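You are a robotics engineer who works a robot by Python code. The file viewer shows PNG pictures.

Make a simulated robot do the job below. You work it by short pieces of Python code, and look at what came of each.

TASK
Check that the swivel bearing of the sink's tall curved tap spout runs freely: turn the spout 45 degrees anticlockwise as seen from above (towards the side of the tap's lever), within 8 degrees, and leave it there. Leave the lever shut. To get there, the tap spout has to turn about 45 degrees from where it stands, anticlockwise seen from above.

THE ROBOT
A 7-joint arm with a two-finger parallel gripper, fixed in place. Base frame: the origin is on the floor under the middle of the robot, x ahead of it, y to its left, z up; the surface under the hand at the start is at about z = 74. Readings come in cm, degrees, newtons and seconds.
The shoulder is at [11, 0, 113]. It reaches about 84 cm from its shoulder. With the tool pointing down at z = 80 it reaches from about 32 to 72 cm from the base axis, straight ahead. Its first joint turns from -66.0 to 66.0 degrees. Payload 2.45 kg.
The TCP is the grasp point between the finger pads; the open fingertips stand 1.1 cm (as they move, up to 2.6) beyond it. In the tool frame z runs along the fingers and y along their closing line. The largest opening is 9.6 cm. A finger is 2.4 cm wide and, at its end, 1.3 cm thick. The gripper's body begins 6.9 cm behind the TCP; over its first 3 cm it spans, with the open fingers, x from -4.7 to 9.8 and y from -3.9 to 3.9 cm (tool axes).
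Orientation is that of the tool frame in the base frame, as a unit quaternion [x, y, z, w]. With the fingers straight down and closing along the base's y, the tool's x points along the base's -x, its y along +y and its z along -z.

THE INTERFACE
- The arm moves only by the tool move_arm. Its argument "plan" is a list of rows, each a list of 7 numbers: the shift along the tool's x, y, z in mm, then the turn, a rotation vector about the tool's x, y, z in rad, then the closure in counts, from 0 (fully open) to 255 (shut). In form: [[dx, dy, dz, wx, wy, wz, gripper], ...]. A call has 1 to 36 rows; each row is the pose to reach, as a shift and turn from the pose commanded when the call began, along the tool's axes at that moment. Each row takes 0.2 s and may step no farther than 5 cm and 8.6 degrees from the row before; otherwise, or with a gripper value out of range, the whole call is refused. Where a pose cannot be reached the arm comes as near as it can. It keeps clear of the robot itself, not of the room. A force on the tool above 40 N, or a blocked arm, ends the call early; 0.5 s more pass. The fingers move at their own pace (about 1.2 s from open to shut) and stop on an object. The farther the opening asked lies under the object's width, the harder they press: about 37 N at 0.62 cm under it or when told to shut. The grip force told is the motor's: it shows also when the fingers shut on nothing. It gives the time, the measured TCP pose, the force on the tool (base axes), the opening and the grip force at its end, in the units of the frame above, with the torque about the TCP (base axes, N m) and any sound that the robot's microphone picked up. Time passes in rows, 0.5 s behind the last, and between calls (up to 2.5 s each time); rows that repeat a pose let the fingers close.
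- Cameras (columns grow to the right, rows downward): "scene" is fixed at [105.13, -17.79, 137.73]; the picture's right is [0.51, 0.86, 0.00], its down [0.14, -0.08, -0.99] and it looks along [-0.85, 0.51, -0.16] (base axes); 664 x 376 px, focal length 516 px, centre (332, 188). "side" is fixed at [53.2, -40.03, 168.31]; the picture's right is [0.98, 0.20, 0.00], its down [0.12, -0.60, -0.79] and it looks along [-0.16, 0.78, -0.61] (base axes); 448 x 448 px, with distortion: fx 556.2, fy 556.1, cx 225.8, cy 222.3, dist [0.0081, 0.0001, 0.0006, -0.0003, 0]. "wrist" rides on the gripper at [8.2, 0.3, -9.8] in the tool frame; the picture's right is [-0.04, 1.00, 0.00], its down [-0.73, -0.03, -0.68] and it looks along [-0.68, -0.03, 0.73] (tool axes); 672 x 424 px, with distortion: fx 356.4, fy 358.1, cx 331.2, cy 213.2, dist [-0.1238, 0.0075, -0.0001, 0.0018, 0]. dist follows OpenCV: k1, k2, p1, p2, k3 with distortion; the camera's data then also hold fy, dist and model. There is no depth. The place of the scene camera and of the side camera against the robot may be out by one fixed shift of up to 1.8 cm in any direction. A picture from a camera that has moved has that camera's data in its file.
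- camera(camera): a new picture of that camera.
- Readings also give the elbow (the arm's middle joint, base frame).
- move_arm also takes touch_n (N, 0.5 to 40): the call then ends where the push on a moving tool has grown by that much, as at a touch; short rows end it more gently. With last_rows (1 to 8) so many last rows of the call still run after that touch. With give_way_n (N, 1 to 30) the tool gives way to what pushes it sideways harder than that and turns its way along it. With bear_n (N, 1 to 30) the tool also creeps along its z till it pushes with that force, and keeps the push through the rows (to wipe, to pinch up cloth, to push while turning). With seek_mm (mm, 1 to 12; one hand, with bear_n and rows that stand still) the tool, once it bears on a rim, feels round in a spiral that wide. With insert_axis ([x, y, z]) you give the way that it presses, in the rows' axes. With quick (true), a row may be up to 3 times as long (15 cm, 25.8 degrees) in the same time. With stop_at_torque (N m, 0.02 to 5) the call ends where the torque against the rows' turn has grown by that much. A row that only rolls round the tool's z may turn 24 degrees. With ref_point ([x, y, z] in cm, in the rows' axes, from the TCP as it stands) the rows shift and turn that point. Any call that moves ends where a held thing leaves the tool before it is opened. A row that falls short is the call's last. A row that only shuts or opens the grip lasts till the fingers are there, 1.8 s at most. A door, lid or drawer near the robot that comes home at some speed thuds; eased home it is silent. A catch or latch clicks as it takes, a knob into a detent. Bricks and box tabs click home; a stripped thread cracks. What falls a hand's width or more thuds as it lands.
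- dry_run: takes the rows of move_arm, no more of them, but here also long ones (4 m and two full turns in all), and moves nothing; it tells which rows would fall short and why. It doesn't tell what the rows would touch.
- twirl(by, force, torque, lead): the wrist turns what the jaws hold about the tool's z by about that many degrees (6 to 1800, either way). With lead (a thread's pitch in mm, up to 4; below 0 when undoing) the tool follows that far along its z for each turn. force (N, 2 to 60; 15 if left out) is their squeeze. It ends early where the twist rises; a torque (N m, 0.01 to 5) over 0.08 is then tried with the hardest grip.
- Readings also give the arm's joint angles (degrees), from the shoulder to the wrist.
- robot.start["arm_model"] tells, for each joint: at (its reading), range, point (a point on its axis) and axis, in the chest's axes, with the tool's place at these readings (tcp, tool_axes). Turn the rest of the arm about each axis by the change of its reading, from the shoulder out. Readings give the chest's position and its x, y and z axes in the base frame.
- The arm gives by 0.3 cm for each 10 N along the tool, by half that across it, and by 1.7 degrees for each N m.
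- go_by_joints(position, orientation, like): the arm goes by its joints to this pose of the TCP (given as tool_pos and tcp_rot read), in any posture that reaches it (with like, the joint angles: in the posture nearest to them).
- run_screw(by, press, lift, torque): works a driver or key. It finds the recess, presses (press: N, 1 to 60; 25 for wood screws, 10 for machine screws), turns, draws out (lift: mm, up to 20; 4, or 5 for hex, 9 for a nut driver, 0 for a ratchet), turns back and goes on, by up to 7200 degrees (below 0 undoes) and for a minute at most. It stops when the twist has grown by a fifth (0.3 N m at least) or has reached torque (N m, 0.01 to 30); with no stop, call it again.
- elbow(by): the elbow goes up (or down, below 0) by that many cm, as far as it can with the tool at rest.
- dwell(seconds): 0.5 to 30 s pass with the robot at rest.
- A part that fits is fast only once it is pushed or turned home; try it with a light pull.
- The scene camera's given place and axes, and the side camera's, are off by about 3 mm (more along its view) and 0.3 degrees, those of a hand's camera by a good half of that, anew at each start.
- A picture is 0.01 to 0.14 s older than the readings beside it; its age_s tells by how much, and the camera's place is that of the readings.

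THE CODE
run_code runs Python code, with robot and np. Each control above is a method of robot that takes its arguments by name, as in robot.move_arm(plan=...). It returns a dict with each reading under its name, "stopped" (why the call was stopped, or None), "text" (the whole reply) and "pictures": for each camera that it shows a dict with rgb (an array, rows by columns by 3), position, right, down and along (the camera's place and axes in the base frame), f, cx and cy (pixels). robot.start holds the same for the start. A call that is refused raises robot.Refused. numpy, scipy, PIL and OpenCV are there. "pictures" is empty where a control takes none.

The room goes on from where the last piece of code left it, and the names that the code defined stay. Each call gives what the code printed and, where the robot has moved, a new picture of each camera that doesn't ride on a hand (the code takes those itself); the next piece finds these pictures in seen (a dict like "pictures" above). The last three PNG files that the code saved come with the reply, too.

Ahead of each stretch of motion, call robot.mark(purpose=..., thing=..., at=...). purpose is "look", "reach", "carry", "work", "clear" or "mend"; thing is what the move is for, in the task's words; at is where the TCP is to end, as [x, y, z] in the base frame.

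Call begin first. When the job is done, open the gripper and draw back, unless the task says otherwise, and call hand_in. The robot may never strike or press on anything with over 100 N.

Request:
begin()

```text
The code runs in /workdir/runs/start0.
time: 0.0
tool_pos: [34.72, 12.13, 136.06]
tcp_rot: [0.0, 1.0, 0.0, 0.0]
force: [0.3, 0.6, -0.6]
moment: [-0.02, 0.01, 0.02]
opening: 9.62
grip_force: 0.0
joint angles: [-25.5, -5.7, 1.3, 76.4, 0.1, 109.3, 26.8]
elbow: [10.79, -0.05, 145.47]
chest position: [11.02, -0.01, 113.07]
chest axes: [[1.0, 0.0002, 0.0], [-0.0002, 1.0, 0.0], [0.0, 0.0, 1.0]]
at 0 s; pictures: scene, side
```

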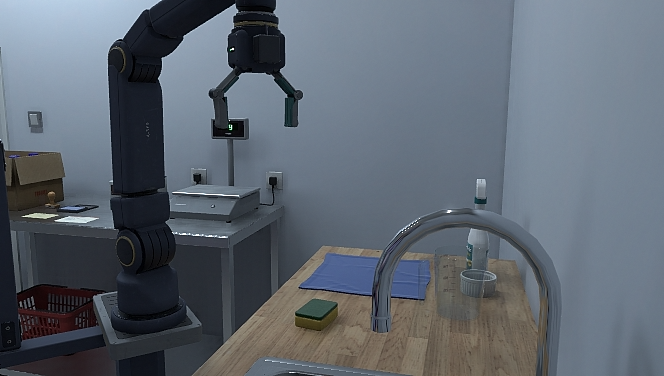

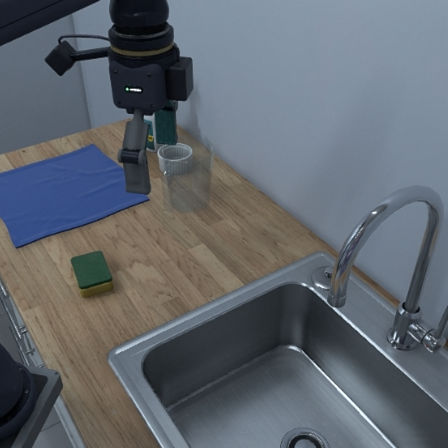

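```python
from PIL import Image
import cv2
s=robot.start
print({k:v for k,v in s.items() if k not in('pictures',)})
for k,p in s['pictures'].items():
    print(k,{a:b for a,b in p.items() if a!='rgb'})
w=robot.camera(camera='wrist')
pw=w['pictures']['wrist']
print({a:b for a,b in pw.items() if a!='rgb'})
def sv(p,name,sc=2,box=None):
    im=Image.fromarray(np.asarray(p['rgb']).astype('uint8'))
    if box: im=im.crop(box)
    im=im.resize((im.width*sc,im.height*sc),Image.LANCZOS); im.save(name)
sv(s['pictures']['scene'],'a.png',2);sv(s['pictures']['side'],'b.png',3);sv(pw,'c.png',2)
```

```text
{'stopped': None, 'text': 'time: 0.0\ntool_pos: [34.72, 12.13, 136.06]\ntcp_rot: [0.0, 1.0, 0.0, 0.0]\nforce: [0.3, 0.6, -0.6]\nmoment: [-0.02, 0.01, 0.02]\nopening: 9.62\ngrip_force: 0.0\njoint angles: [-25.5, -5.7, 1.3, 76.4, 0.1, 109.3, 26.8]\nelbow: [10.79, -0.05, 145.47]\nchest position: [11.02, -0.01, 113.07]\nchest axes: [[1.0, 0.0002, 0.0], [-0.0002, 1.0, 0.0], [0.0, 0.0, 1.0]]', 'time': 0.0, 'tool_pos': [34.72, 12.13, 136.06], 'tcp_rot': [0.0, 1.0, 0.0, 0.0], 'force': [0.3, 0.6, -0.6], 'moment': [-0.02, 0.01, 0.02], 'opening': 9.62, 'grip_force': 0.0, 'joint angles': [-25.5, -5.7, 1.3, 76.4, 0.1, 109.3, 26.8], 'elbow': [10.79, -0.05, 145.47], 'chest position': [11.02, -0.01, 113.07], 'chest axes': [[1.0, 0.0002, 0.0], [-0.0002, 1.0, 0.0], [0.0, 0.0, 1.0]], 'arm_model': {'at': [-25.51, -5.72, 1.25, 76.44, 0.13, 109.27, 26.79], 'range': [[-64.0, 64.0], [-84.0, 118.0], [-147.0, 147.0], [2.0, 147.0], [-164.0, 164.0], [-115.0, 115.0], [-172.0, 172.0]], 'point': [[0.0, 0.0, -11.6], [0.0, 0.0, 0.0], [-0.87, -0.42, 9.62], [-0.43, -0.14, 32.36], [6.77, 3.51, 38.12], [23.82, 12.12, 44.8], [23.82, 12.12, 38.3]], 'axis': [[0.0, 0.0, -1.0], [-0.4307, 0.9025, 0.0], [-0.0899, -0.0429, 0.995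], [-0.4502, 0.8929, -0.0022], [0.8425, 0.4257, 0.3301], [-0.4509, 0.8926, -0.0001], [0.0001, 0.0, -1.0]], 'slides': [False, False, False, False, False, False, False], 'tcp': [23.82, 12.12, 23.14], 'tool_axes': [[-1.0, -0.0002, -0.0001], [-0.0002, 1.0, 0.0], [0.0001, 0.0, -1.0]]}}
scene {'position': array([105.13, -17.79, 137.73]), 'right': array([0.5122, 0.8589, 0.    ]), 'down': array([ 0.1382, -0.0824, -0.987 ]), 'along': array([-0.8477,  0.5055, -0.161 ]), 'f': 516.5, 'cx': 332.0, 'cy': 188.0, 'age_s': 0.099}
wrist {'position': array([ 26.57,  12.51, 145.98]), 'right': array([ 3.900e-02,  9.992e-01, -5.000e-04]), 'down': array([ 0.7335, -0.0283,  0.679 ]), 'along': array([ 0.6785, -0.0268, -0.7341]), 'f': 356.4, 'cx': 331.2, 'cy': 213.2, 'fy': 358.1, 'dist': array([-1.238e-01,  7.500e-03, -1.000e-04,  1.800e-03,  0.000e+00]), 'model': 'radial', 'age_s': 0.101}
side {'position': array([ 53.2 , -40.03, 168.31]), 'right': array([0.9803, 0.1976, 0.    ]), 'down': array([ 0.1206, -0.5986, -0.7919]), 'along': array([-0.1565,  0.7763, -0.6106]), 'f': 556.2, 'cx': 225.8, 'cy': 222.3, 'fy': 556.1, 'dist': array([ 0.0081,  0.0001,  0.0006, -0.0003,  0.    ]), 'model': 'radial', 'age_s': 0.105}
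{'position': array([ 26.57,  12.51, 145.98]), 'right': array([ 3.900e-02,  9.992e-01, -5.000e-04]), 'down': array([ 0.7335, -0.0283,  0.679 ]), 'along': array([ 0.6785, -0.0268, -0.7341]), 'f': 356.4, 'cx': 331.2, 'cy': 213.2, 'fy': 358.1, 'dist': array([-1.238e-01,  7.500e-03, -1.000e-04,  1.800e-03,  0.000e+00]), 'model': 'radial', 'age_s': 0.101}
at 0 s; pictures: a.png, b.png, c.png
```

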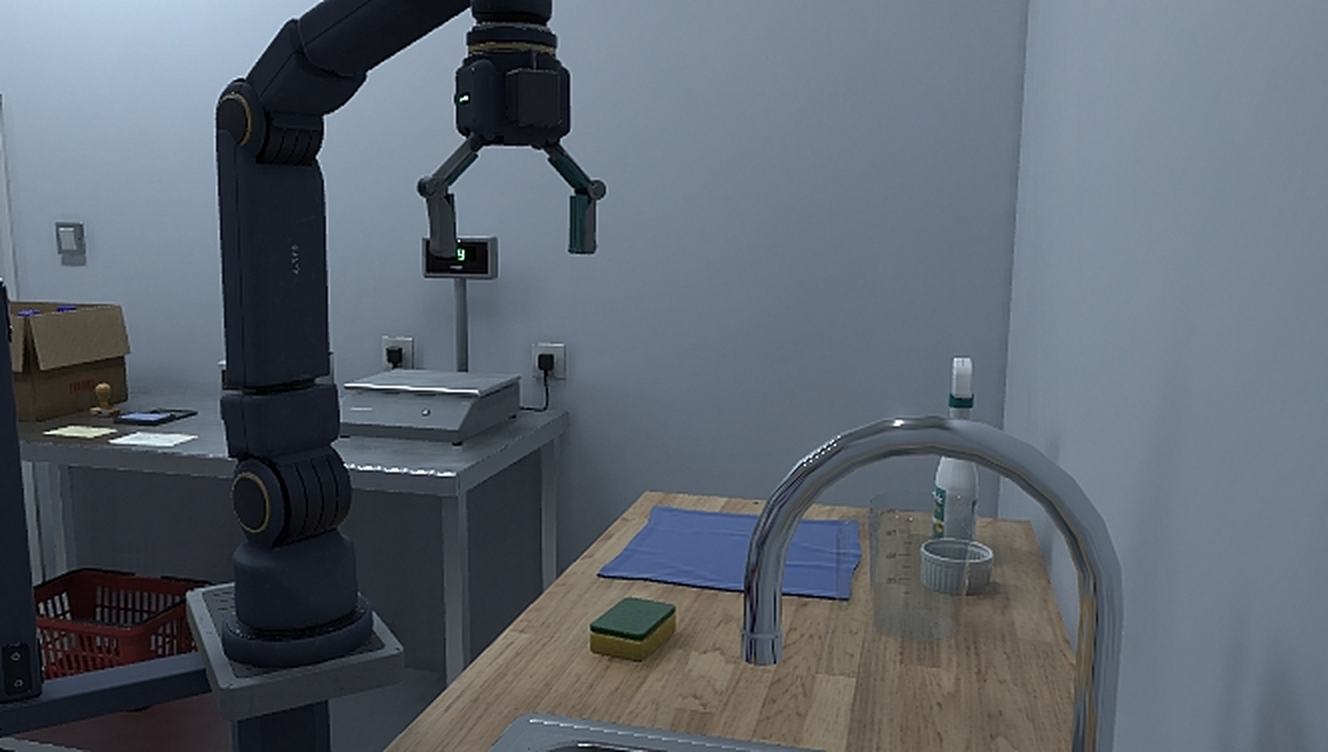

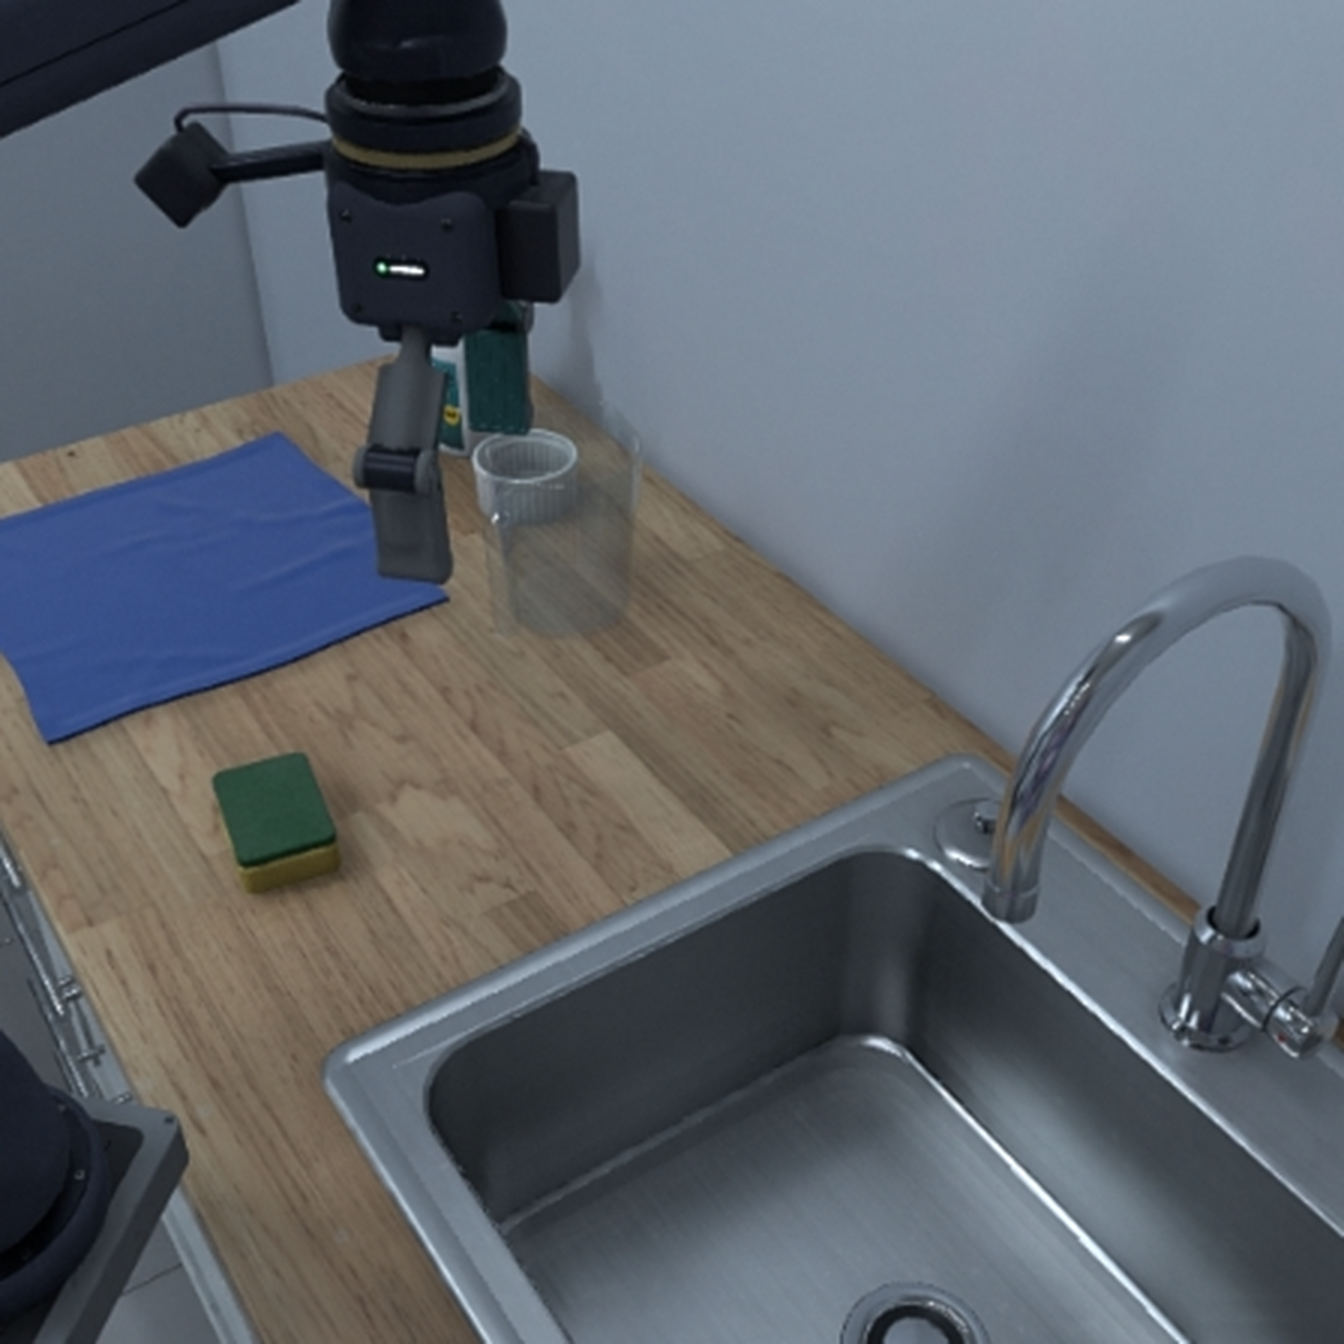

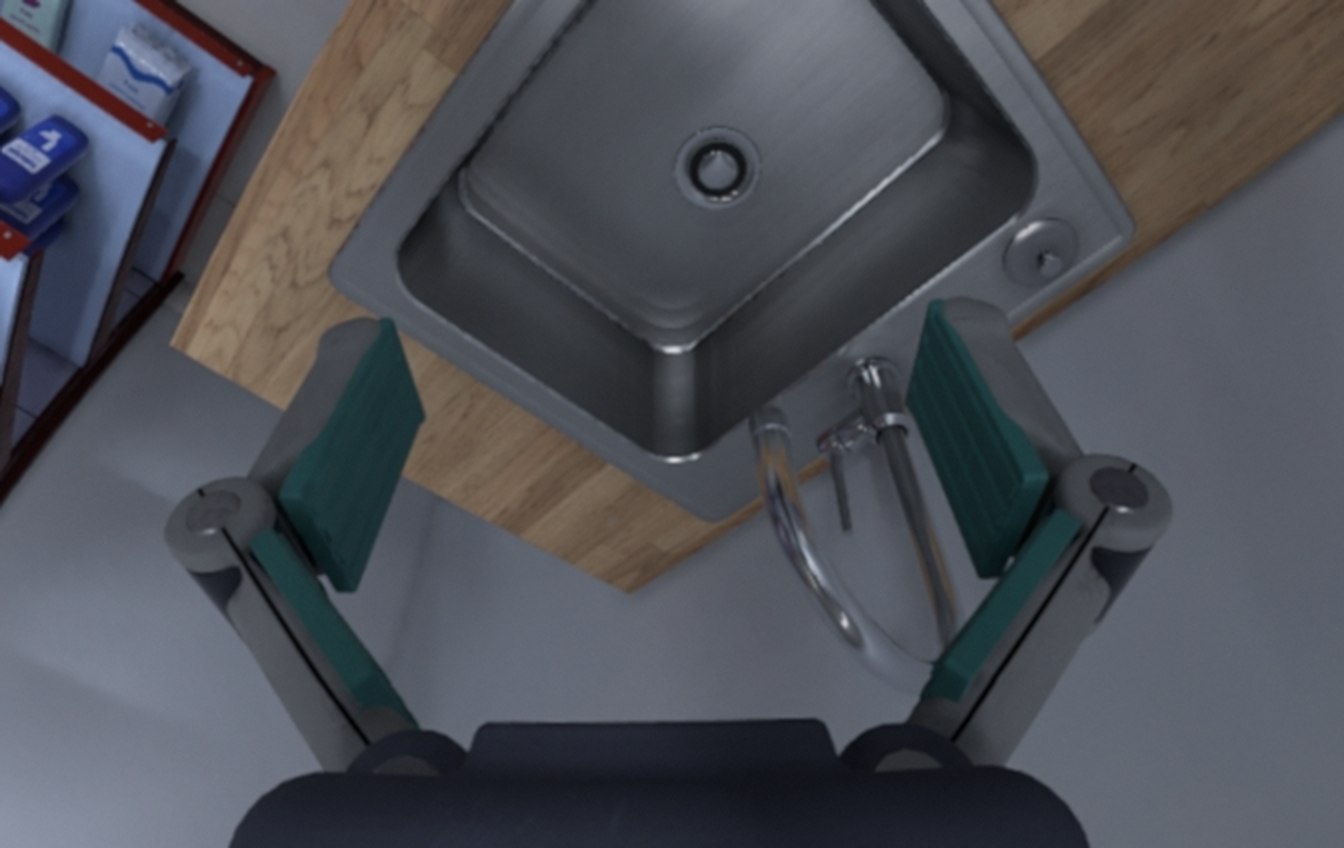

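```python
P0={'scene':s['pictures']['scene'],'side':s['pictures']['side'],'wrist':pw}
from PIL import ImageDraw
def crop(p,name,box,sc=6,step=20,pts=None,gain=1.0):
    a=np.clip(np.asarray(p['rgb']).astype(float)*gain,0,255).astype('uint8')
    im=Image.fromarray(a).crop(box)
    im=im.resize((im.width*sc,im.height*sc),Image.BICUBIC)
    d=ImageDraw.Draw(im)
    for u in range((box[0]//step+1)*step,box[2],step):
        x=(u-box[0]+0.5)*sc; d.line([(x,0),(x,8)],fill='yellow'); d.text((x+2,8),str(u),fill='yellow')
    for v in range((box[1]//step+1)*step,box[3],step):
        y=(v-box[1]+0.5)*sc; d.line([(0,y),(8,y)],fill='yellow'); d.text((10,y-4),str(v),fill='yellow')
    if pts is not None:
        for (u,v) in pts:
            x=(u-box[0]+0.5)*sc;y=(v-box[1]+0.5)*sc
            d.ellipse([x-1.5,y-1.5,x+1.5,y+1.5],fill='red')
    im.save(name)
crop(P0['scene'],'a.png',(350,190,580,376),5)
crop(P0['side'],'b.png',(300,170,448,370),6)
crop(P0['wrist'],'c.png',(350,160,500,370),6,gain=1.5)
```

```text
at 0 s; pictures: a.png, b.png, c.png
```

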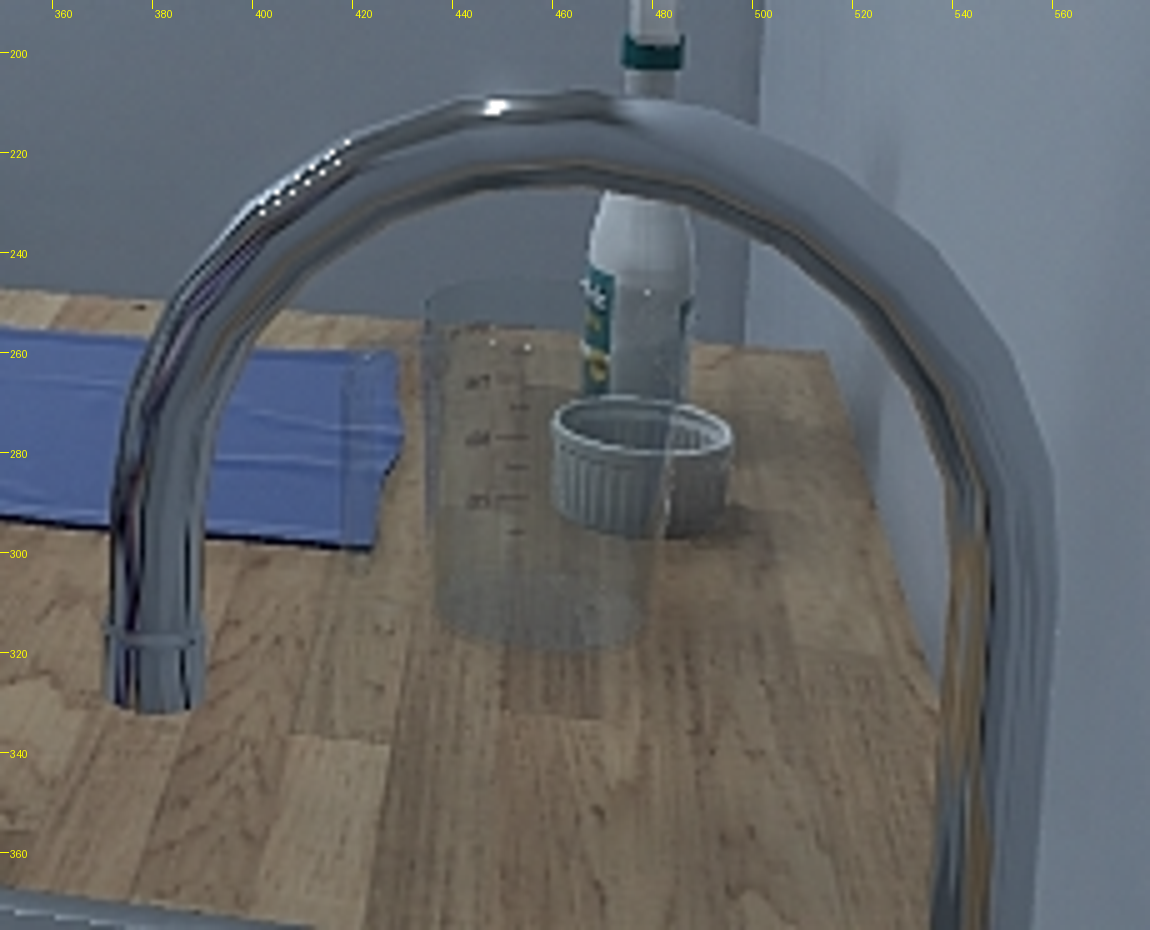

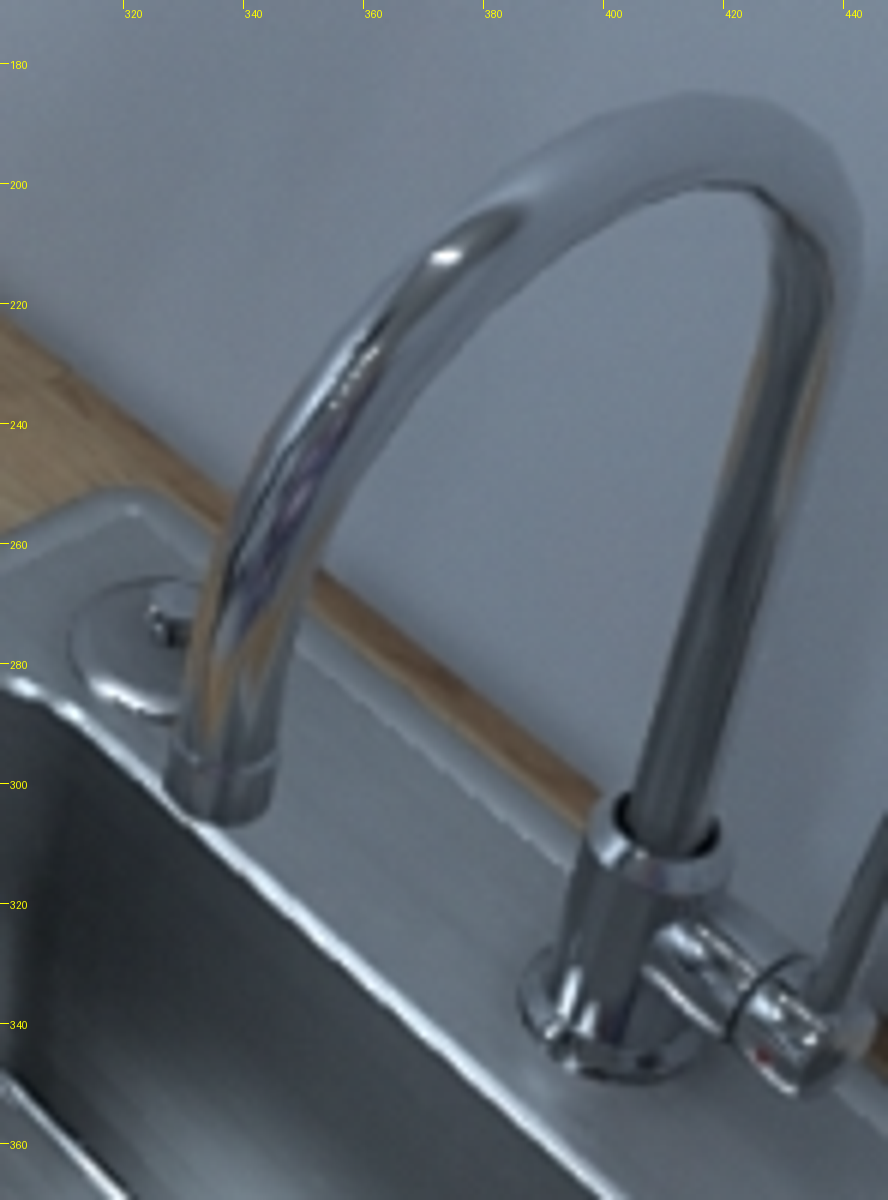

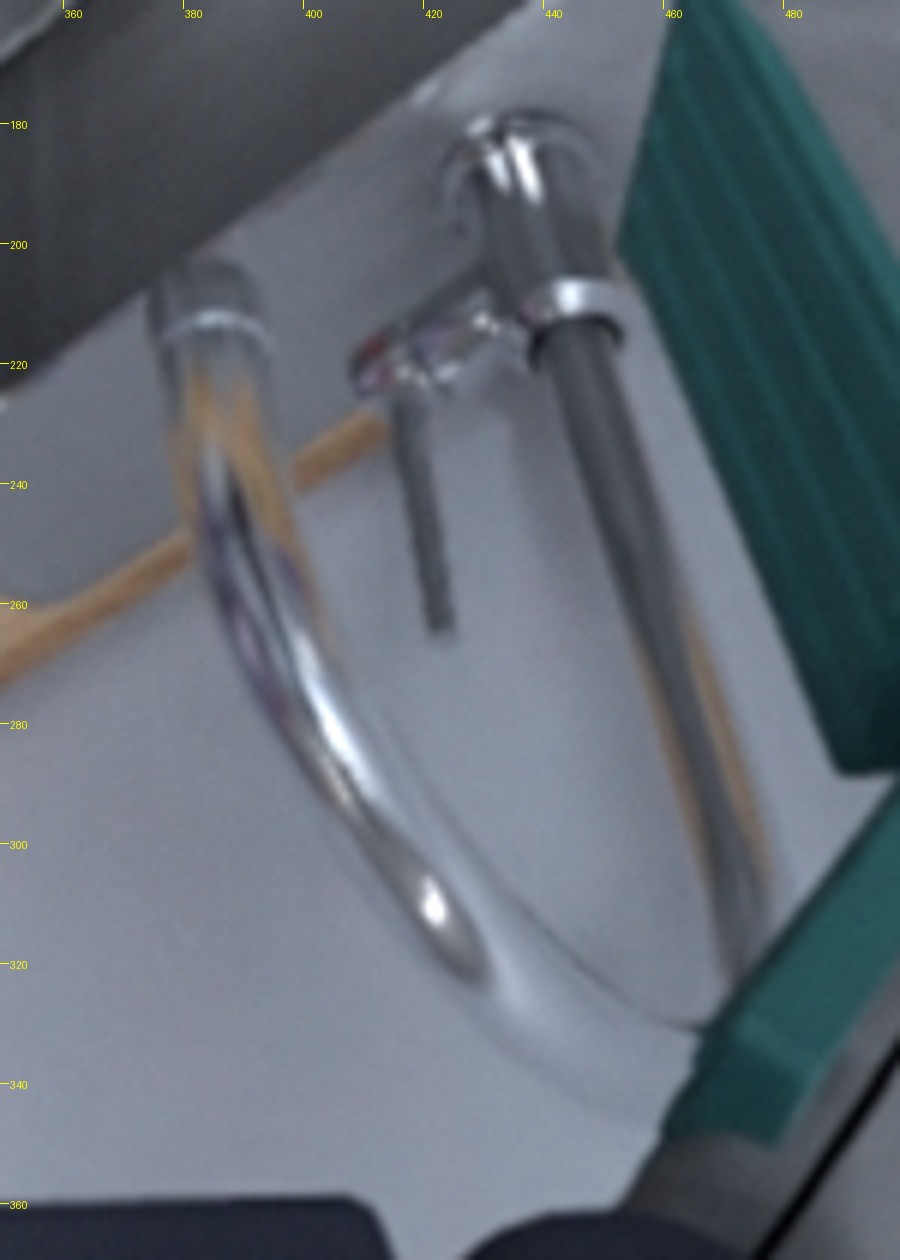

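```python
from scipy.optimize import least_squares
from scipy.spatial.transform import Rotation as Rot
def K(p): return np.array([[p['f'],0,p['cx']],[0,p.get('fy',p['f']),p['cy']],[0,0,1.]])
def D(p): return np.asarray(p.get('dist',np.zeros(5)),float)
def RM(p): return np.array([p['right'],p['down'],p['along']])
def ray(p,uv):
    uv=np.asarray(uv,float).reshape(-1,1,2)
    n=cv2.undistortPoints(uv,K(p),D(p)).reshape(-1,2)
    d=np.c_[n,np.ones(len(n))]@RM(p)
    return d/np.linalg.norm(d,axis=1,keepdims=True)
def proj(p,X,sh=np.zeros(3)):
    X=np.asarray(X,float).reshape(-1,3)
    c=(X-p['position']-sh)@RM(p).T
    return cv2.projectPoints(c,np.zeros(3),np.zeros(3),K(p),D(p))[0].reshape(-1,2)
def tri(obs):
    A=np.zeros((3,3));b=np.zeros(3)
    for p,uv in obs:
        d=ray(p,uv)[0];M=np.eye(3)-np.outer(d,d);A+=M;b+=M@p['position']
    X=np.linalg.solve(A,b)
    return X,[np.round(proj(p,X)[0]-uv,1) for p,uv in obs]
def cp(box,sc,pts): return np.array([[box[0]+x/sc-0.5,box[1]+y/sc-0.5] for x,y in pts])
bs,bi,bw=(350,190),(300,170),(350,160)
tipS=cp(bs,5,[(156,702)])[0];tipI=cp(bi,6,[(217,790)])[0];tipW=cp(bw,6,[(200,298)])[0]
print('tip',tri([(P0['scene'],tipS),(P0['side'],tipI)]),tri([(P0['scene'],tipS),(P0['side'],tipI),(P0['wrist'],tipW)]))
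colI=cp(bi,6,[(668,822)])[0];colW=cp(bw,6,[(577,350)])[0]
print('collar',tri([(P0['side'],colI),(P0['wrist'],colW)]))
print('drain',tri([(P0['side'],np.array([913/3-.5,1335/3-.5])),(P0['wrist'],np.array([717/2-.5,168/2-.5]))]))
print('sinkcorner',tri([(P0['side'],cp(bi,6,[(133,510)])[0]),(P0['wrist'],np.array([1124/2-.5,232/2-.5]))]))
# fingers
T=np.array(s['tool_pos'])
fp=[T+np.array([dx,dy,-1.1]) for dx in(-1.2,1.2) for dy in(-4.81,4.81,-6.1,6.1)]
crop(P0['scene'],'a.png',(195,60,315,140),9,10,pts=proj(P0['scene'],fp),gain=1.5)
crop(P0['side'],'b.png',(100,90,200,210),8,10,pts=proj(P0['side'],fp),gain=1.5)
```

```text
tip (array([ 57.46414901,  17.70011693, 110.83782877]), [array([ 1.3, -1.6]), array([-0.4,  1.7])]) (array([ 57.72185877,  17.71117588, 111.12832301]), [array([ 2.7, -3.1]), array([1.7, 0.5]), array([-2.5, -3.3])])
collar (array([71.12306079, 31.29279687, 99.43704758]), [array([ 1.3, -1.7]), array([-1.2, -1.6])])
drain (array([56.12053976, 16.80002109, 75.20636354]), [array([ 0.1, -0.1]), array([-0. , -0.1])])
sinkcorner (array([55.61369183, 52.16477382, 90.53394797]), [array([ 0.6, -0.8]), array([-0.8, -0.9])])
at 0 s; pictures: a.png, b.png
```

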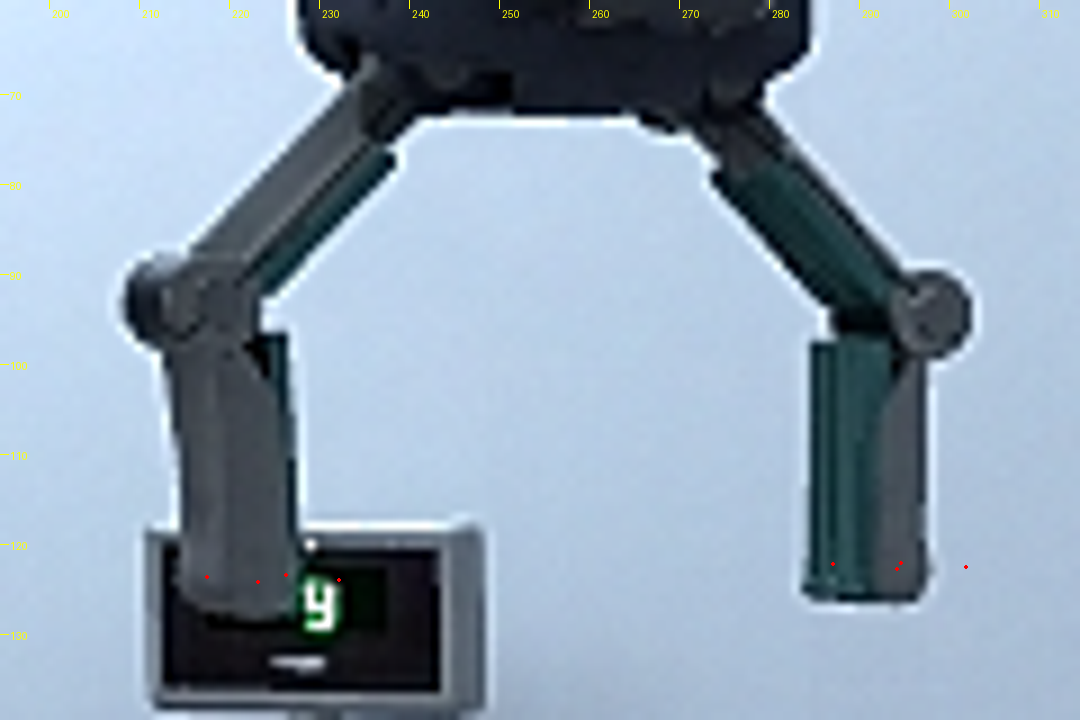

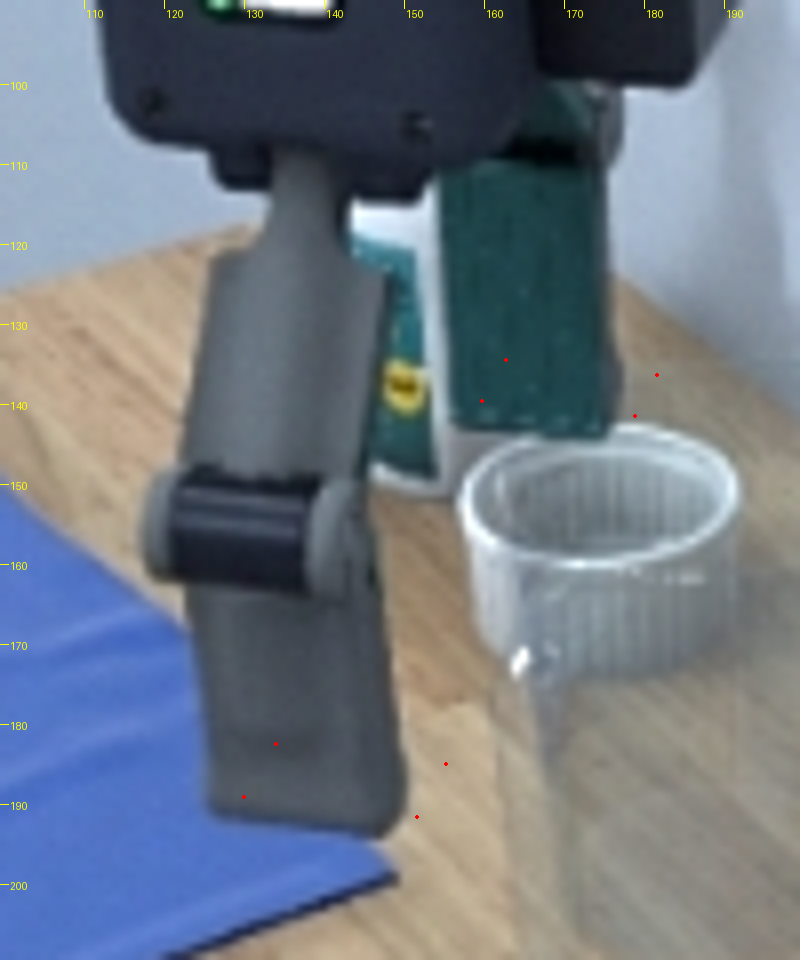

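```python
E={'scene':cp(bs,5,[(110,550),(204,550),(111,600),(202,600),(124,405),(170,305),(250,207),(350,137),(460,98),(590,90),(700,106),(830,163),(935,247),(1010,350),(1053,470),(1059,600),(1045,800),(1035,920),(931,920),(936,760),(948,600),(944,480),(910,395),(850,312),(775,250),(680,207),(575,187),(470,194),(385,224),(305,282),(248,355),(213,440)]),
'side':cp(bi,6,[(178,720),(280,735),(203,600),(303,615),(228,520),(268,425),(335,337),(420,250),(510,175),(600,118),(690,92),(770,103),(835,152),(862,230),(850,310),(812,440),(777,560),(742,690),(713,800),(634,790),(668,660),(706,530),(745,390),(770,280),(720,190),(650,203),(570,252),(490,320),(420,400),(355,485)]),
'wrist':cp(bw,6,[(167,400),(275,400),(178,500),(302,510),(205,595),(328,620),(262,710),(330,825),(405,935),(490,1030),(570,1092),(640,1122),(680,1026),(600,975),(520,905),(440,810),(556,400),(628,400),(590,520),(668,530),(635,660),(712,660),(675,790),(757,800),(710,910),(782,910)])}
def centre(q,n=120):
    ax,ay,th,R,zc,zt,r=q[:7]
    u=np.array([np.cos(th),np.sin(th),0]);A=np.array([ax,ay,0]);Z=np.array([0,0,1.])
    a=np.linspace(0,np.pi,n)
    return np.vstack([[A+Z*95],[A+u*(R-R*np.cos(t))+Z*(zc+R*np.sin(t)) for t in a],[A+u*2*R+Z*zt]])
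def raydist(o,d,C):
    out=[]
    for di in d:
        Q=C-o;Q=Q-np.outer(Q@di,di)
        a=Q[:-1];b=Q[1:]-Q[:-1]
        t=np.clip(-(a*b).sum(1)/((b*b).sum(1)+1e-12),0,1)
        out.append(np.linalg.norm(a+b*t[:,None],axis=1).min())
    return np.array(out)
def adj(p,sh,rv):
    p=dict(p);R_=Rot.from_rotvec(rv)
    p['position']=p['position']+sh
    for k in('right','down','along'):p[k]=R_.apply(p[k])
    return p
fS=[(T+np.array([-1.2,4.81,-1.1]),cp((195,60),9,[(803,598)])[0]),(T+np.array([1.2,6.1,-1.1]),cp((195,60),9,[(930,602)])[0]),(T+np.array([1.2,-4.81,-1.1]),cp((195,60),9,[(305,615)])[0]),(T+np.array([-1.2,-6.1,-1.1]),cp((195,60),9,[(178,612)])[0])]
fI=[(T+np.array([-1.2,4.81,-1.1]),cp((100,90),8,[(450,428)])[0]),(T+np.array([1.2,4.81,-1.1]),cp((100,90),8,[(610,439)])[0]),(T+np.array([-1.2,-6.1,-1.1]),cp((100,90),8,[(210,820)])[0]),(T+np.array([1.2,-6.1,-1.1]),cp((100,90),8,[(388,840)])[0])]
drI=np.array([913/3-.5,1335/3-.5]);drW=np.array([717/2-.5,168/2-.5])
scI=cp(bi,6,[(133,510)])[0];scW=np.array([1124/2-.5,232/2-.5])
def cams(q):
    c=q[7:10]
    return {'scene':adj(P0['scene'],c+q[10:13],q[13:16]),'side':adj(P0['side'],c+q[16:19],q[19:22]),'wrist':adj(P0['wrist'],q[22:25],q[25:28])}
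def res(q):
    C=centre(q);cs=cams(q);r=[]
    for k in E:
        r+=list((raydist(cs[k]['position'],ray(cs[k],E[k]),C)-q[6])/0.1)
    for k,uv in(('scene',tipS),('side',tipI),('wrist',tipW)): r+=list((proj(cs[k],C[-1])[0]-uv)/1.5)
    for k,uv in(('side',colI),('wrist',colW)): r+=list((proj(cs[k],[q[0],q[1],q[28]])[0]-uv)/1.2)
    for k,uv in(('side',drI),('wrist',drW)): r+=list((proj(cs[k],q[29:32])[0]-uv)/2)
    for k,uv in(('side',scI),('wrist',scW)): r+=list((proj(cs[k],q[32:35])[0]-uv)/2)
    for k,F in(('scene',fS),('side',fI)):
        for X,uv in F:r+=list((proj(cs[k],X)[0]-uv)/1.0)
    r+=list(q[7:10]/1.0)+list(q[10:13]/.25)+list(q[13:16]/.004)+list(q[16:19]/.25)+list(q[19:22]/.004)+list(q[22:25]/.15)+list(q[25:28]/.003)
    return np.array(r)
q0=np.r_[71,31,np.radians(225),9.5,117,111,1.1,np.zeros(21),99.4,56,16.8,75,55.6,52,90.5]
f=least_squares(res,q0,x_scale='jac');q=f.x
cov=np.linalg.inv(f.jac.T@f.jac)
np.set_printoptions(precision=3,suppress=True,linewidth=150)
print(q[:7],np.degrees(q[2]),np.sqrt(np.diag(cov))[:7]);print(q[7:]);print(f.cost,f.fun)
CS=cams(q)
print('lever',tri([(CS['side'],cp(bi,6,[(820,1015)])[0]),(CS['wrist'],cp(bw,6,[(408,395)])[0])]))
for k,b,sc,n in(('scene',(350,190,580,376),5,'a.png'),('side',(300,170,448,370),6,'b.png'),('wrist',(350,160,500,370),6,'c.png')):
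    crop(P0[k],n,b,sc,pts=proj(CS[k],np.vstack([centre(q),[[q[0],q[1],z] for z in range(90,118)]])))
```

```text
[ 71.218  31.152   3.924   9.394 116.43  111.416   1.057] 224.8239859708917 [0.2   0.173 0.003 0.056 0.143 0.202 0.012]
[ 0.197  0.495  0.412  0.016  0.1    0.055  0.003  0.     0.001 -0.004 -0.069 -0.029 -0.003 -0.001 -0.002 -0.024 -0.15  -0.034 -0.001  0.001 -0.
 99.564 56.287 16.777 75.304 55.929 52.418 90.188]
41.14292449576018 [ 0.839  0.349  0.42   0.125  0.757 -0.298 -0.323  0.2    0.56   0.248  0.783  0.647  0.726  0.769  0.577  0.4    0.673  0.518 -0.292  0.987  0.809
  0.585  1.052  0.949  0.672  0.755  0.39  -0.137 -0.188  0.287  0.558  0.323  1.293  0.989  0.205  0.813  0.351  1.725  0.369 -0.854 -0.873  0.348
  0.853  0.574  0.816  0.634 -1.393 -1.903 -1.668 -0.694  0.328 -0.724 -0.114 -0.495 -0.425 -0.451  0.426  0.217  0.946  0.991  1.156 -0.172  0.345
  0.439  0.905  1.126  0.523 -1.592 -1.192 -1.84  -1.247 -0.593 -0.094  0.266 -1.786  0.731 -0.085 -0.853 -1.259 -0.205 -0.342 -1.441 -0.879 -1.407
 -1.066 -1.727 -2.259 -2.457 -0.113 -0.078  0.173  0.058  0.472 -0.163 -0.54  -0.39  -0.538 -0.074 -0.691  0.419  0.528  0.74  -0.176  0.232  0.147
  0.193 -0.264  0.055  0.364  0.029 -0.249  0.113 -0.662 -0.032  0.392 -0.807 -0.496 -0.24   0.37   0.468 -0.198  0.501  0.197  0.495  0.412  0.065
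  0.399  0.219  0.652  0.041  0.258 -0.016 -0.275 -0.115 -0.762 -0.194 -0.608 -0.157 -0.999 -0.228 -0.35   0.382 -0.164]
lever (array([75.675, 27.163, 96.839]), [array([-0.,  0.]), array([0., 0.])])
at 0 s; pictures: a.png, b.png, c.png
```

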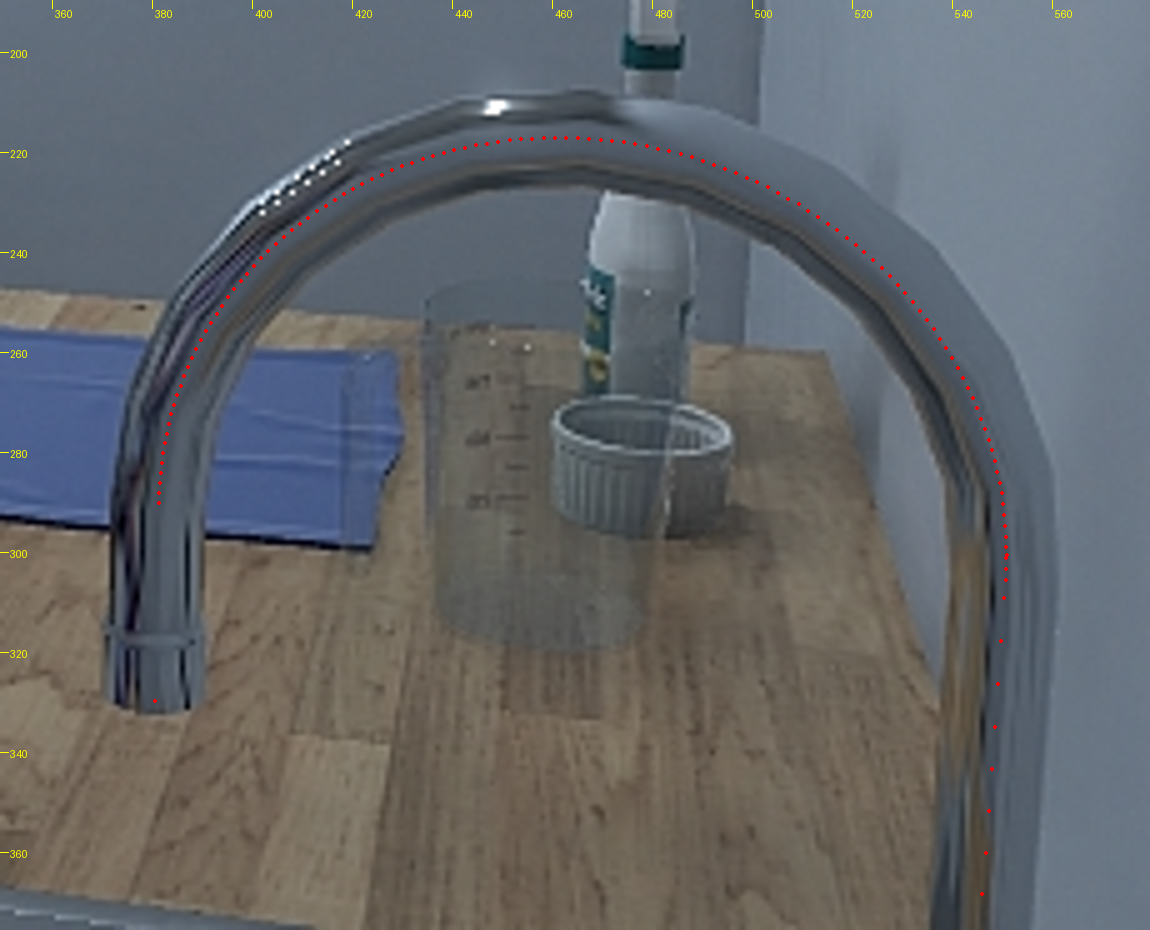

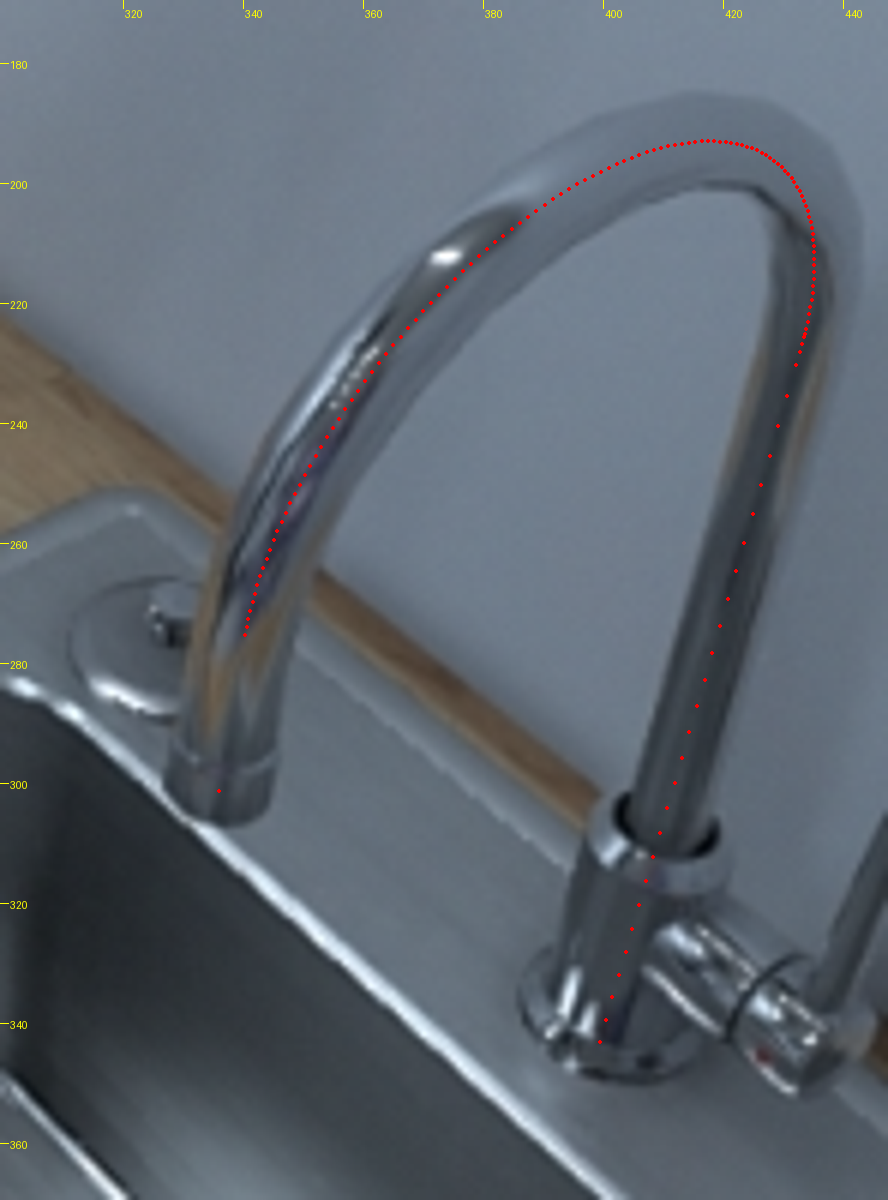

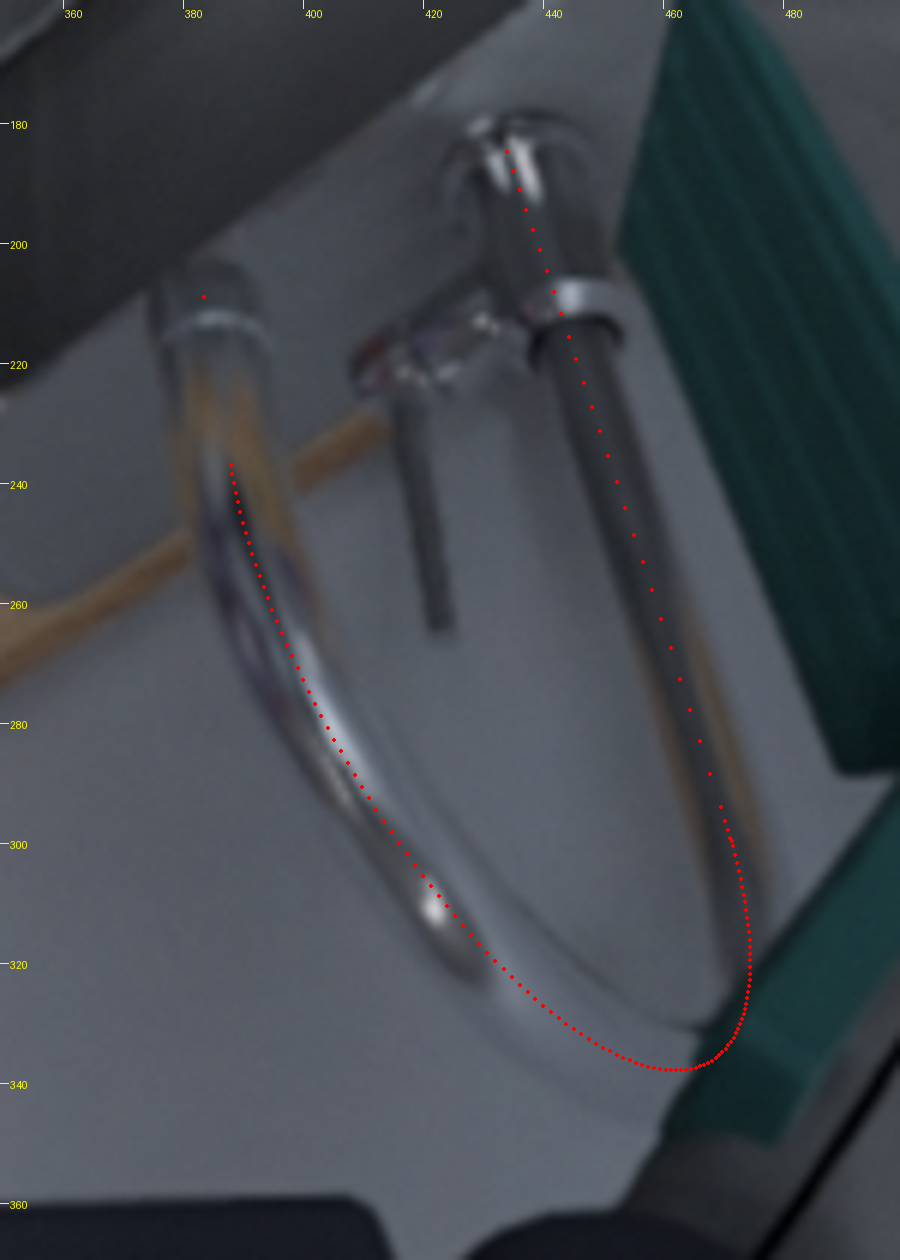

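```python
def toolR(head,pitch):
    h,p=np.radians([head,pitch])
    z=np.array([np.cos(p)*np.cos(h),np.cos(p)*np.sin(h),-np.sin(p)]);y=np.array([-np.sin(h),np.cos(h),0])
    return Rot.from_matrix(np.c_[np.cross(y,z),y,z])
def rows(p0,R0,poses):
    return [[*map(float,R0.inv().apply(p-p0)*10),*map(float,(R0.inv()*R).as_rotvec()),int(round(g))] for p,R,g in poses]
def steps(p0,R0,poses):
    a=[(p0,R0,0)]+poses
    return max(np.linalg.norm(a[i+1][0]-a[i][0]) for i in range(len(poses))),max(np.degrees((a[i][1].inv()*a[i+1][1]).magnitude()) for i in range(len(poses)))
ease=lambda t:0.5-0.5*np.cos(np.pi*t)
pc=np.array(s['tool_pos']);Rc=Rot.from_quat(s['tcp_rot'])
AX=np.array([q[0],q[1],0]);G=centre(q)[-1].copy();G[2]=115.3
RG=toolR(22,35);zG=RG.apply([0,0,1])
PRE=G-7*zG
def approach(n=14):
    out=[];c1=pc+np.array([5,1,-5.]);c2=PRE-6*zG;rv=(RG*Rc.inv()).as_rotvec()
    for i in range(1,n+1):
        t=ease(i/n)
        out.append(((1-t)**3*pc+3*(1-t)**2*t*c1+3*(1-t)*t*t*c2+t**3*PRE,Rot.from_rotvec(rv*t)*Rc,80*t))
    return out
def arc(G,RG,AX,deg,n,g):
    out=[]
    for i in range(1,n+1):
        Rz=Rot.from_euler('z',deg*ease(i/n),degrees=True)
        out.append((AX+Rz.apply(G-AX),Rz*RG,g))
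    return out
ap=approach();ar=arc(G,RG,AX,45,10,200)
back=(ar[-1][0]-12*ar[-1][1].apply([0,0,1]),ar[-1][1],0)
print(G,PRE,steps(pc,Rc,ap),ar[-1][0],back[0])
print(robot.dry_run(plan=rows(pc,Rc,ap+[(G,RG,80)]+ar+[back]))['text'])
```

```text
[ 57.893  17.908 115.3  ] [ 52.577  15.76  119.315] (np.float64(3.053917545895627), np.float64(6.555086005701784)) [ 71.161  12.365 115.3  ] [ 67.32    3.316 122.183]
every row is in reach
at 0 s; pictures: scene, side
```

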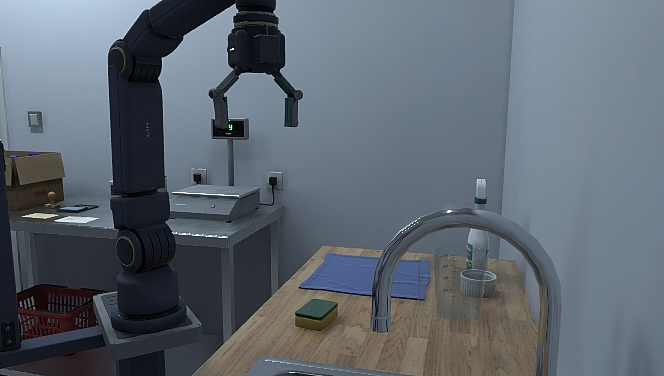

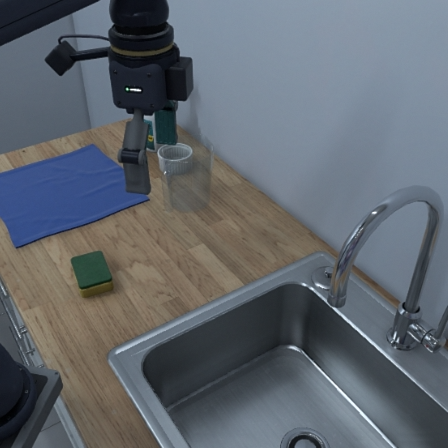

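```python
robot.mark(purpose='reach',thing='tap spout',at=[float(x) for x in G])
r=robot.move_arm(plan=rows(pc,Rc,ap));print(r['text'])
pc,Rc=ap[-1][0],ap[-1][1]
w1=robot.camera(camera='wrist')['pictures']['wrist']
ln=np.vstack([centre(q),[[G[0],G[1],z] for z in np.arange(111.4,116.5,.5)],[[q[0],q[1],z] for z in range(90,118)]])
crop(w1,'a.png',(0,0,672,424),2,50,pts=proj(w1,ln),gain=1.3)
```

```text
time: 3.2
tool_pos: [52.64, 15.8, 119.5]
tcp_rot: [-0.171, 0.871, 0.087, 0.452]
force: [-0.3, 0.4, 0.5]
moment: [-0.02, 0.02, 0.02]
opening: 6.59
grip_force: 0.0
joint angles: [-35.1, -4.8, -14.4, 126.7, 4.9, 3.1, -6.8]
elbow: [11.43, -0.5, 145.15]
joints allow a turn about the tool's z of: [240.0, -230.0]
chest position: [11.02, -0.01, 113.07]
chest axes: [[1.0, 0.0, 0.0], [0.0, 1.0, 0.0], [0.0, 0.0, 1.0]]
at 3 s; pictures: scene, side, a.png
```

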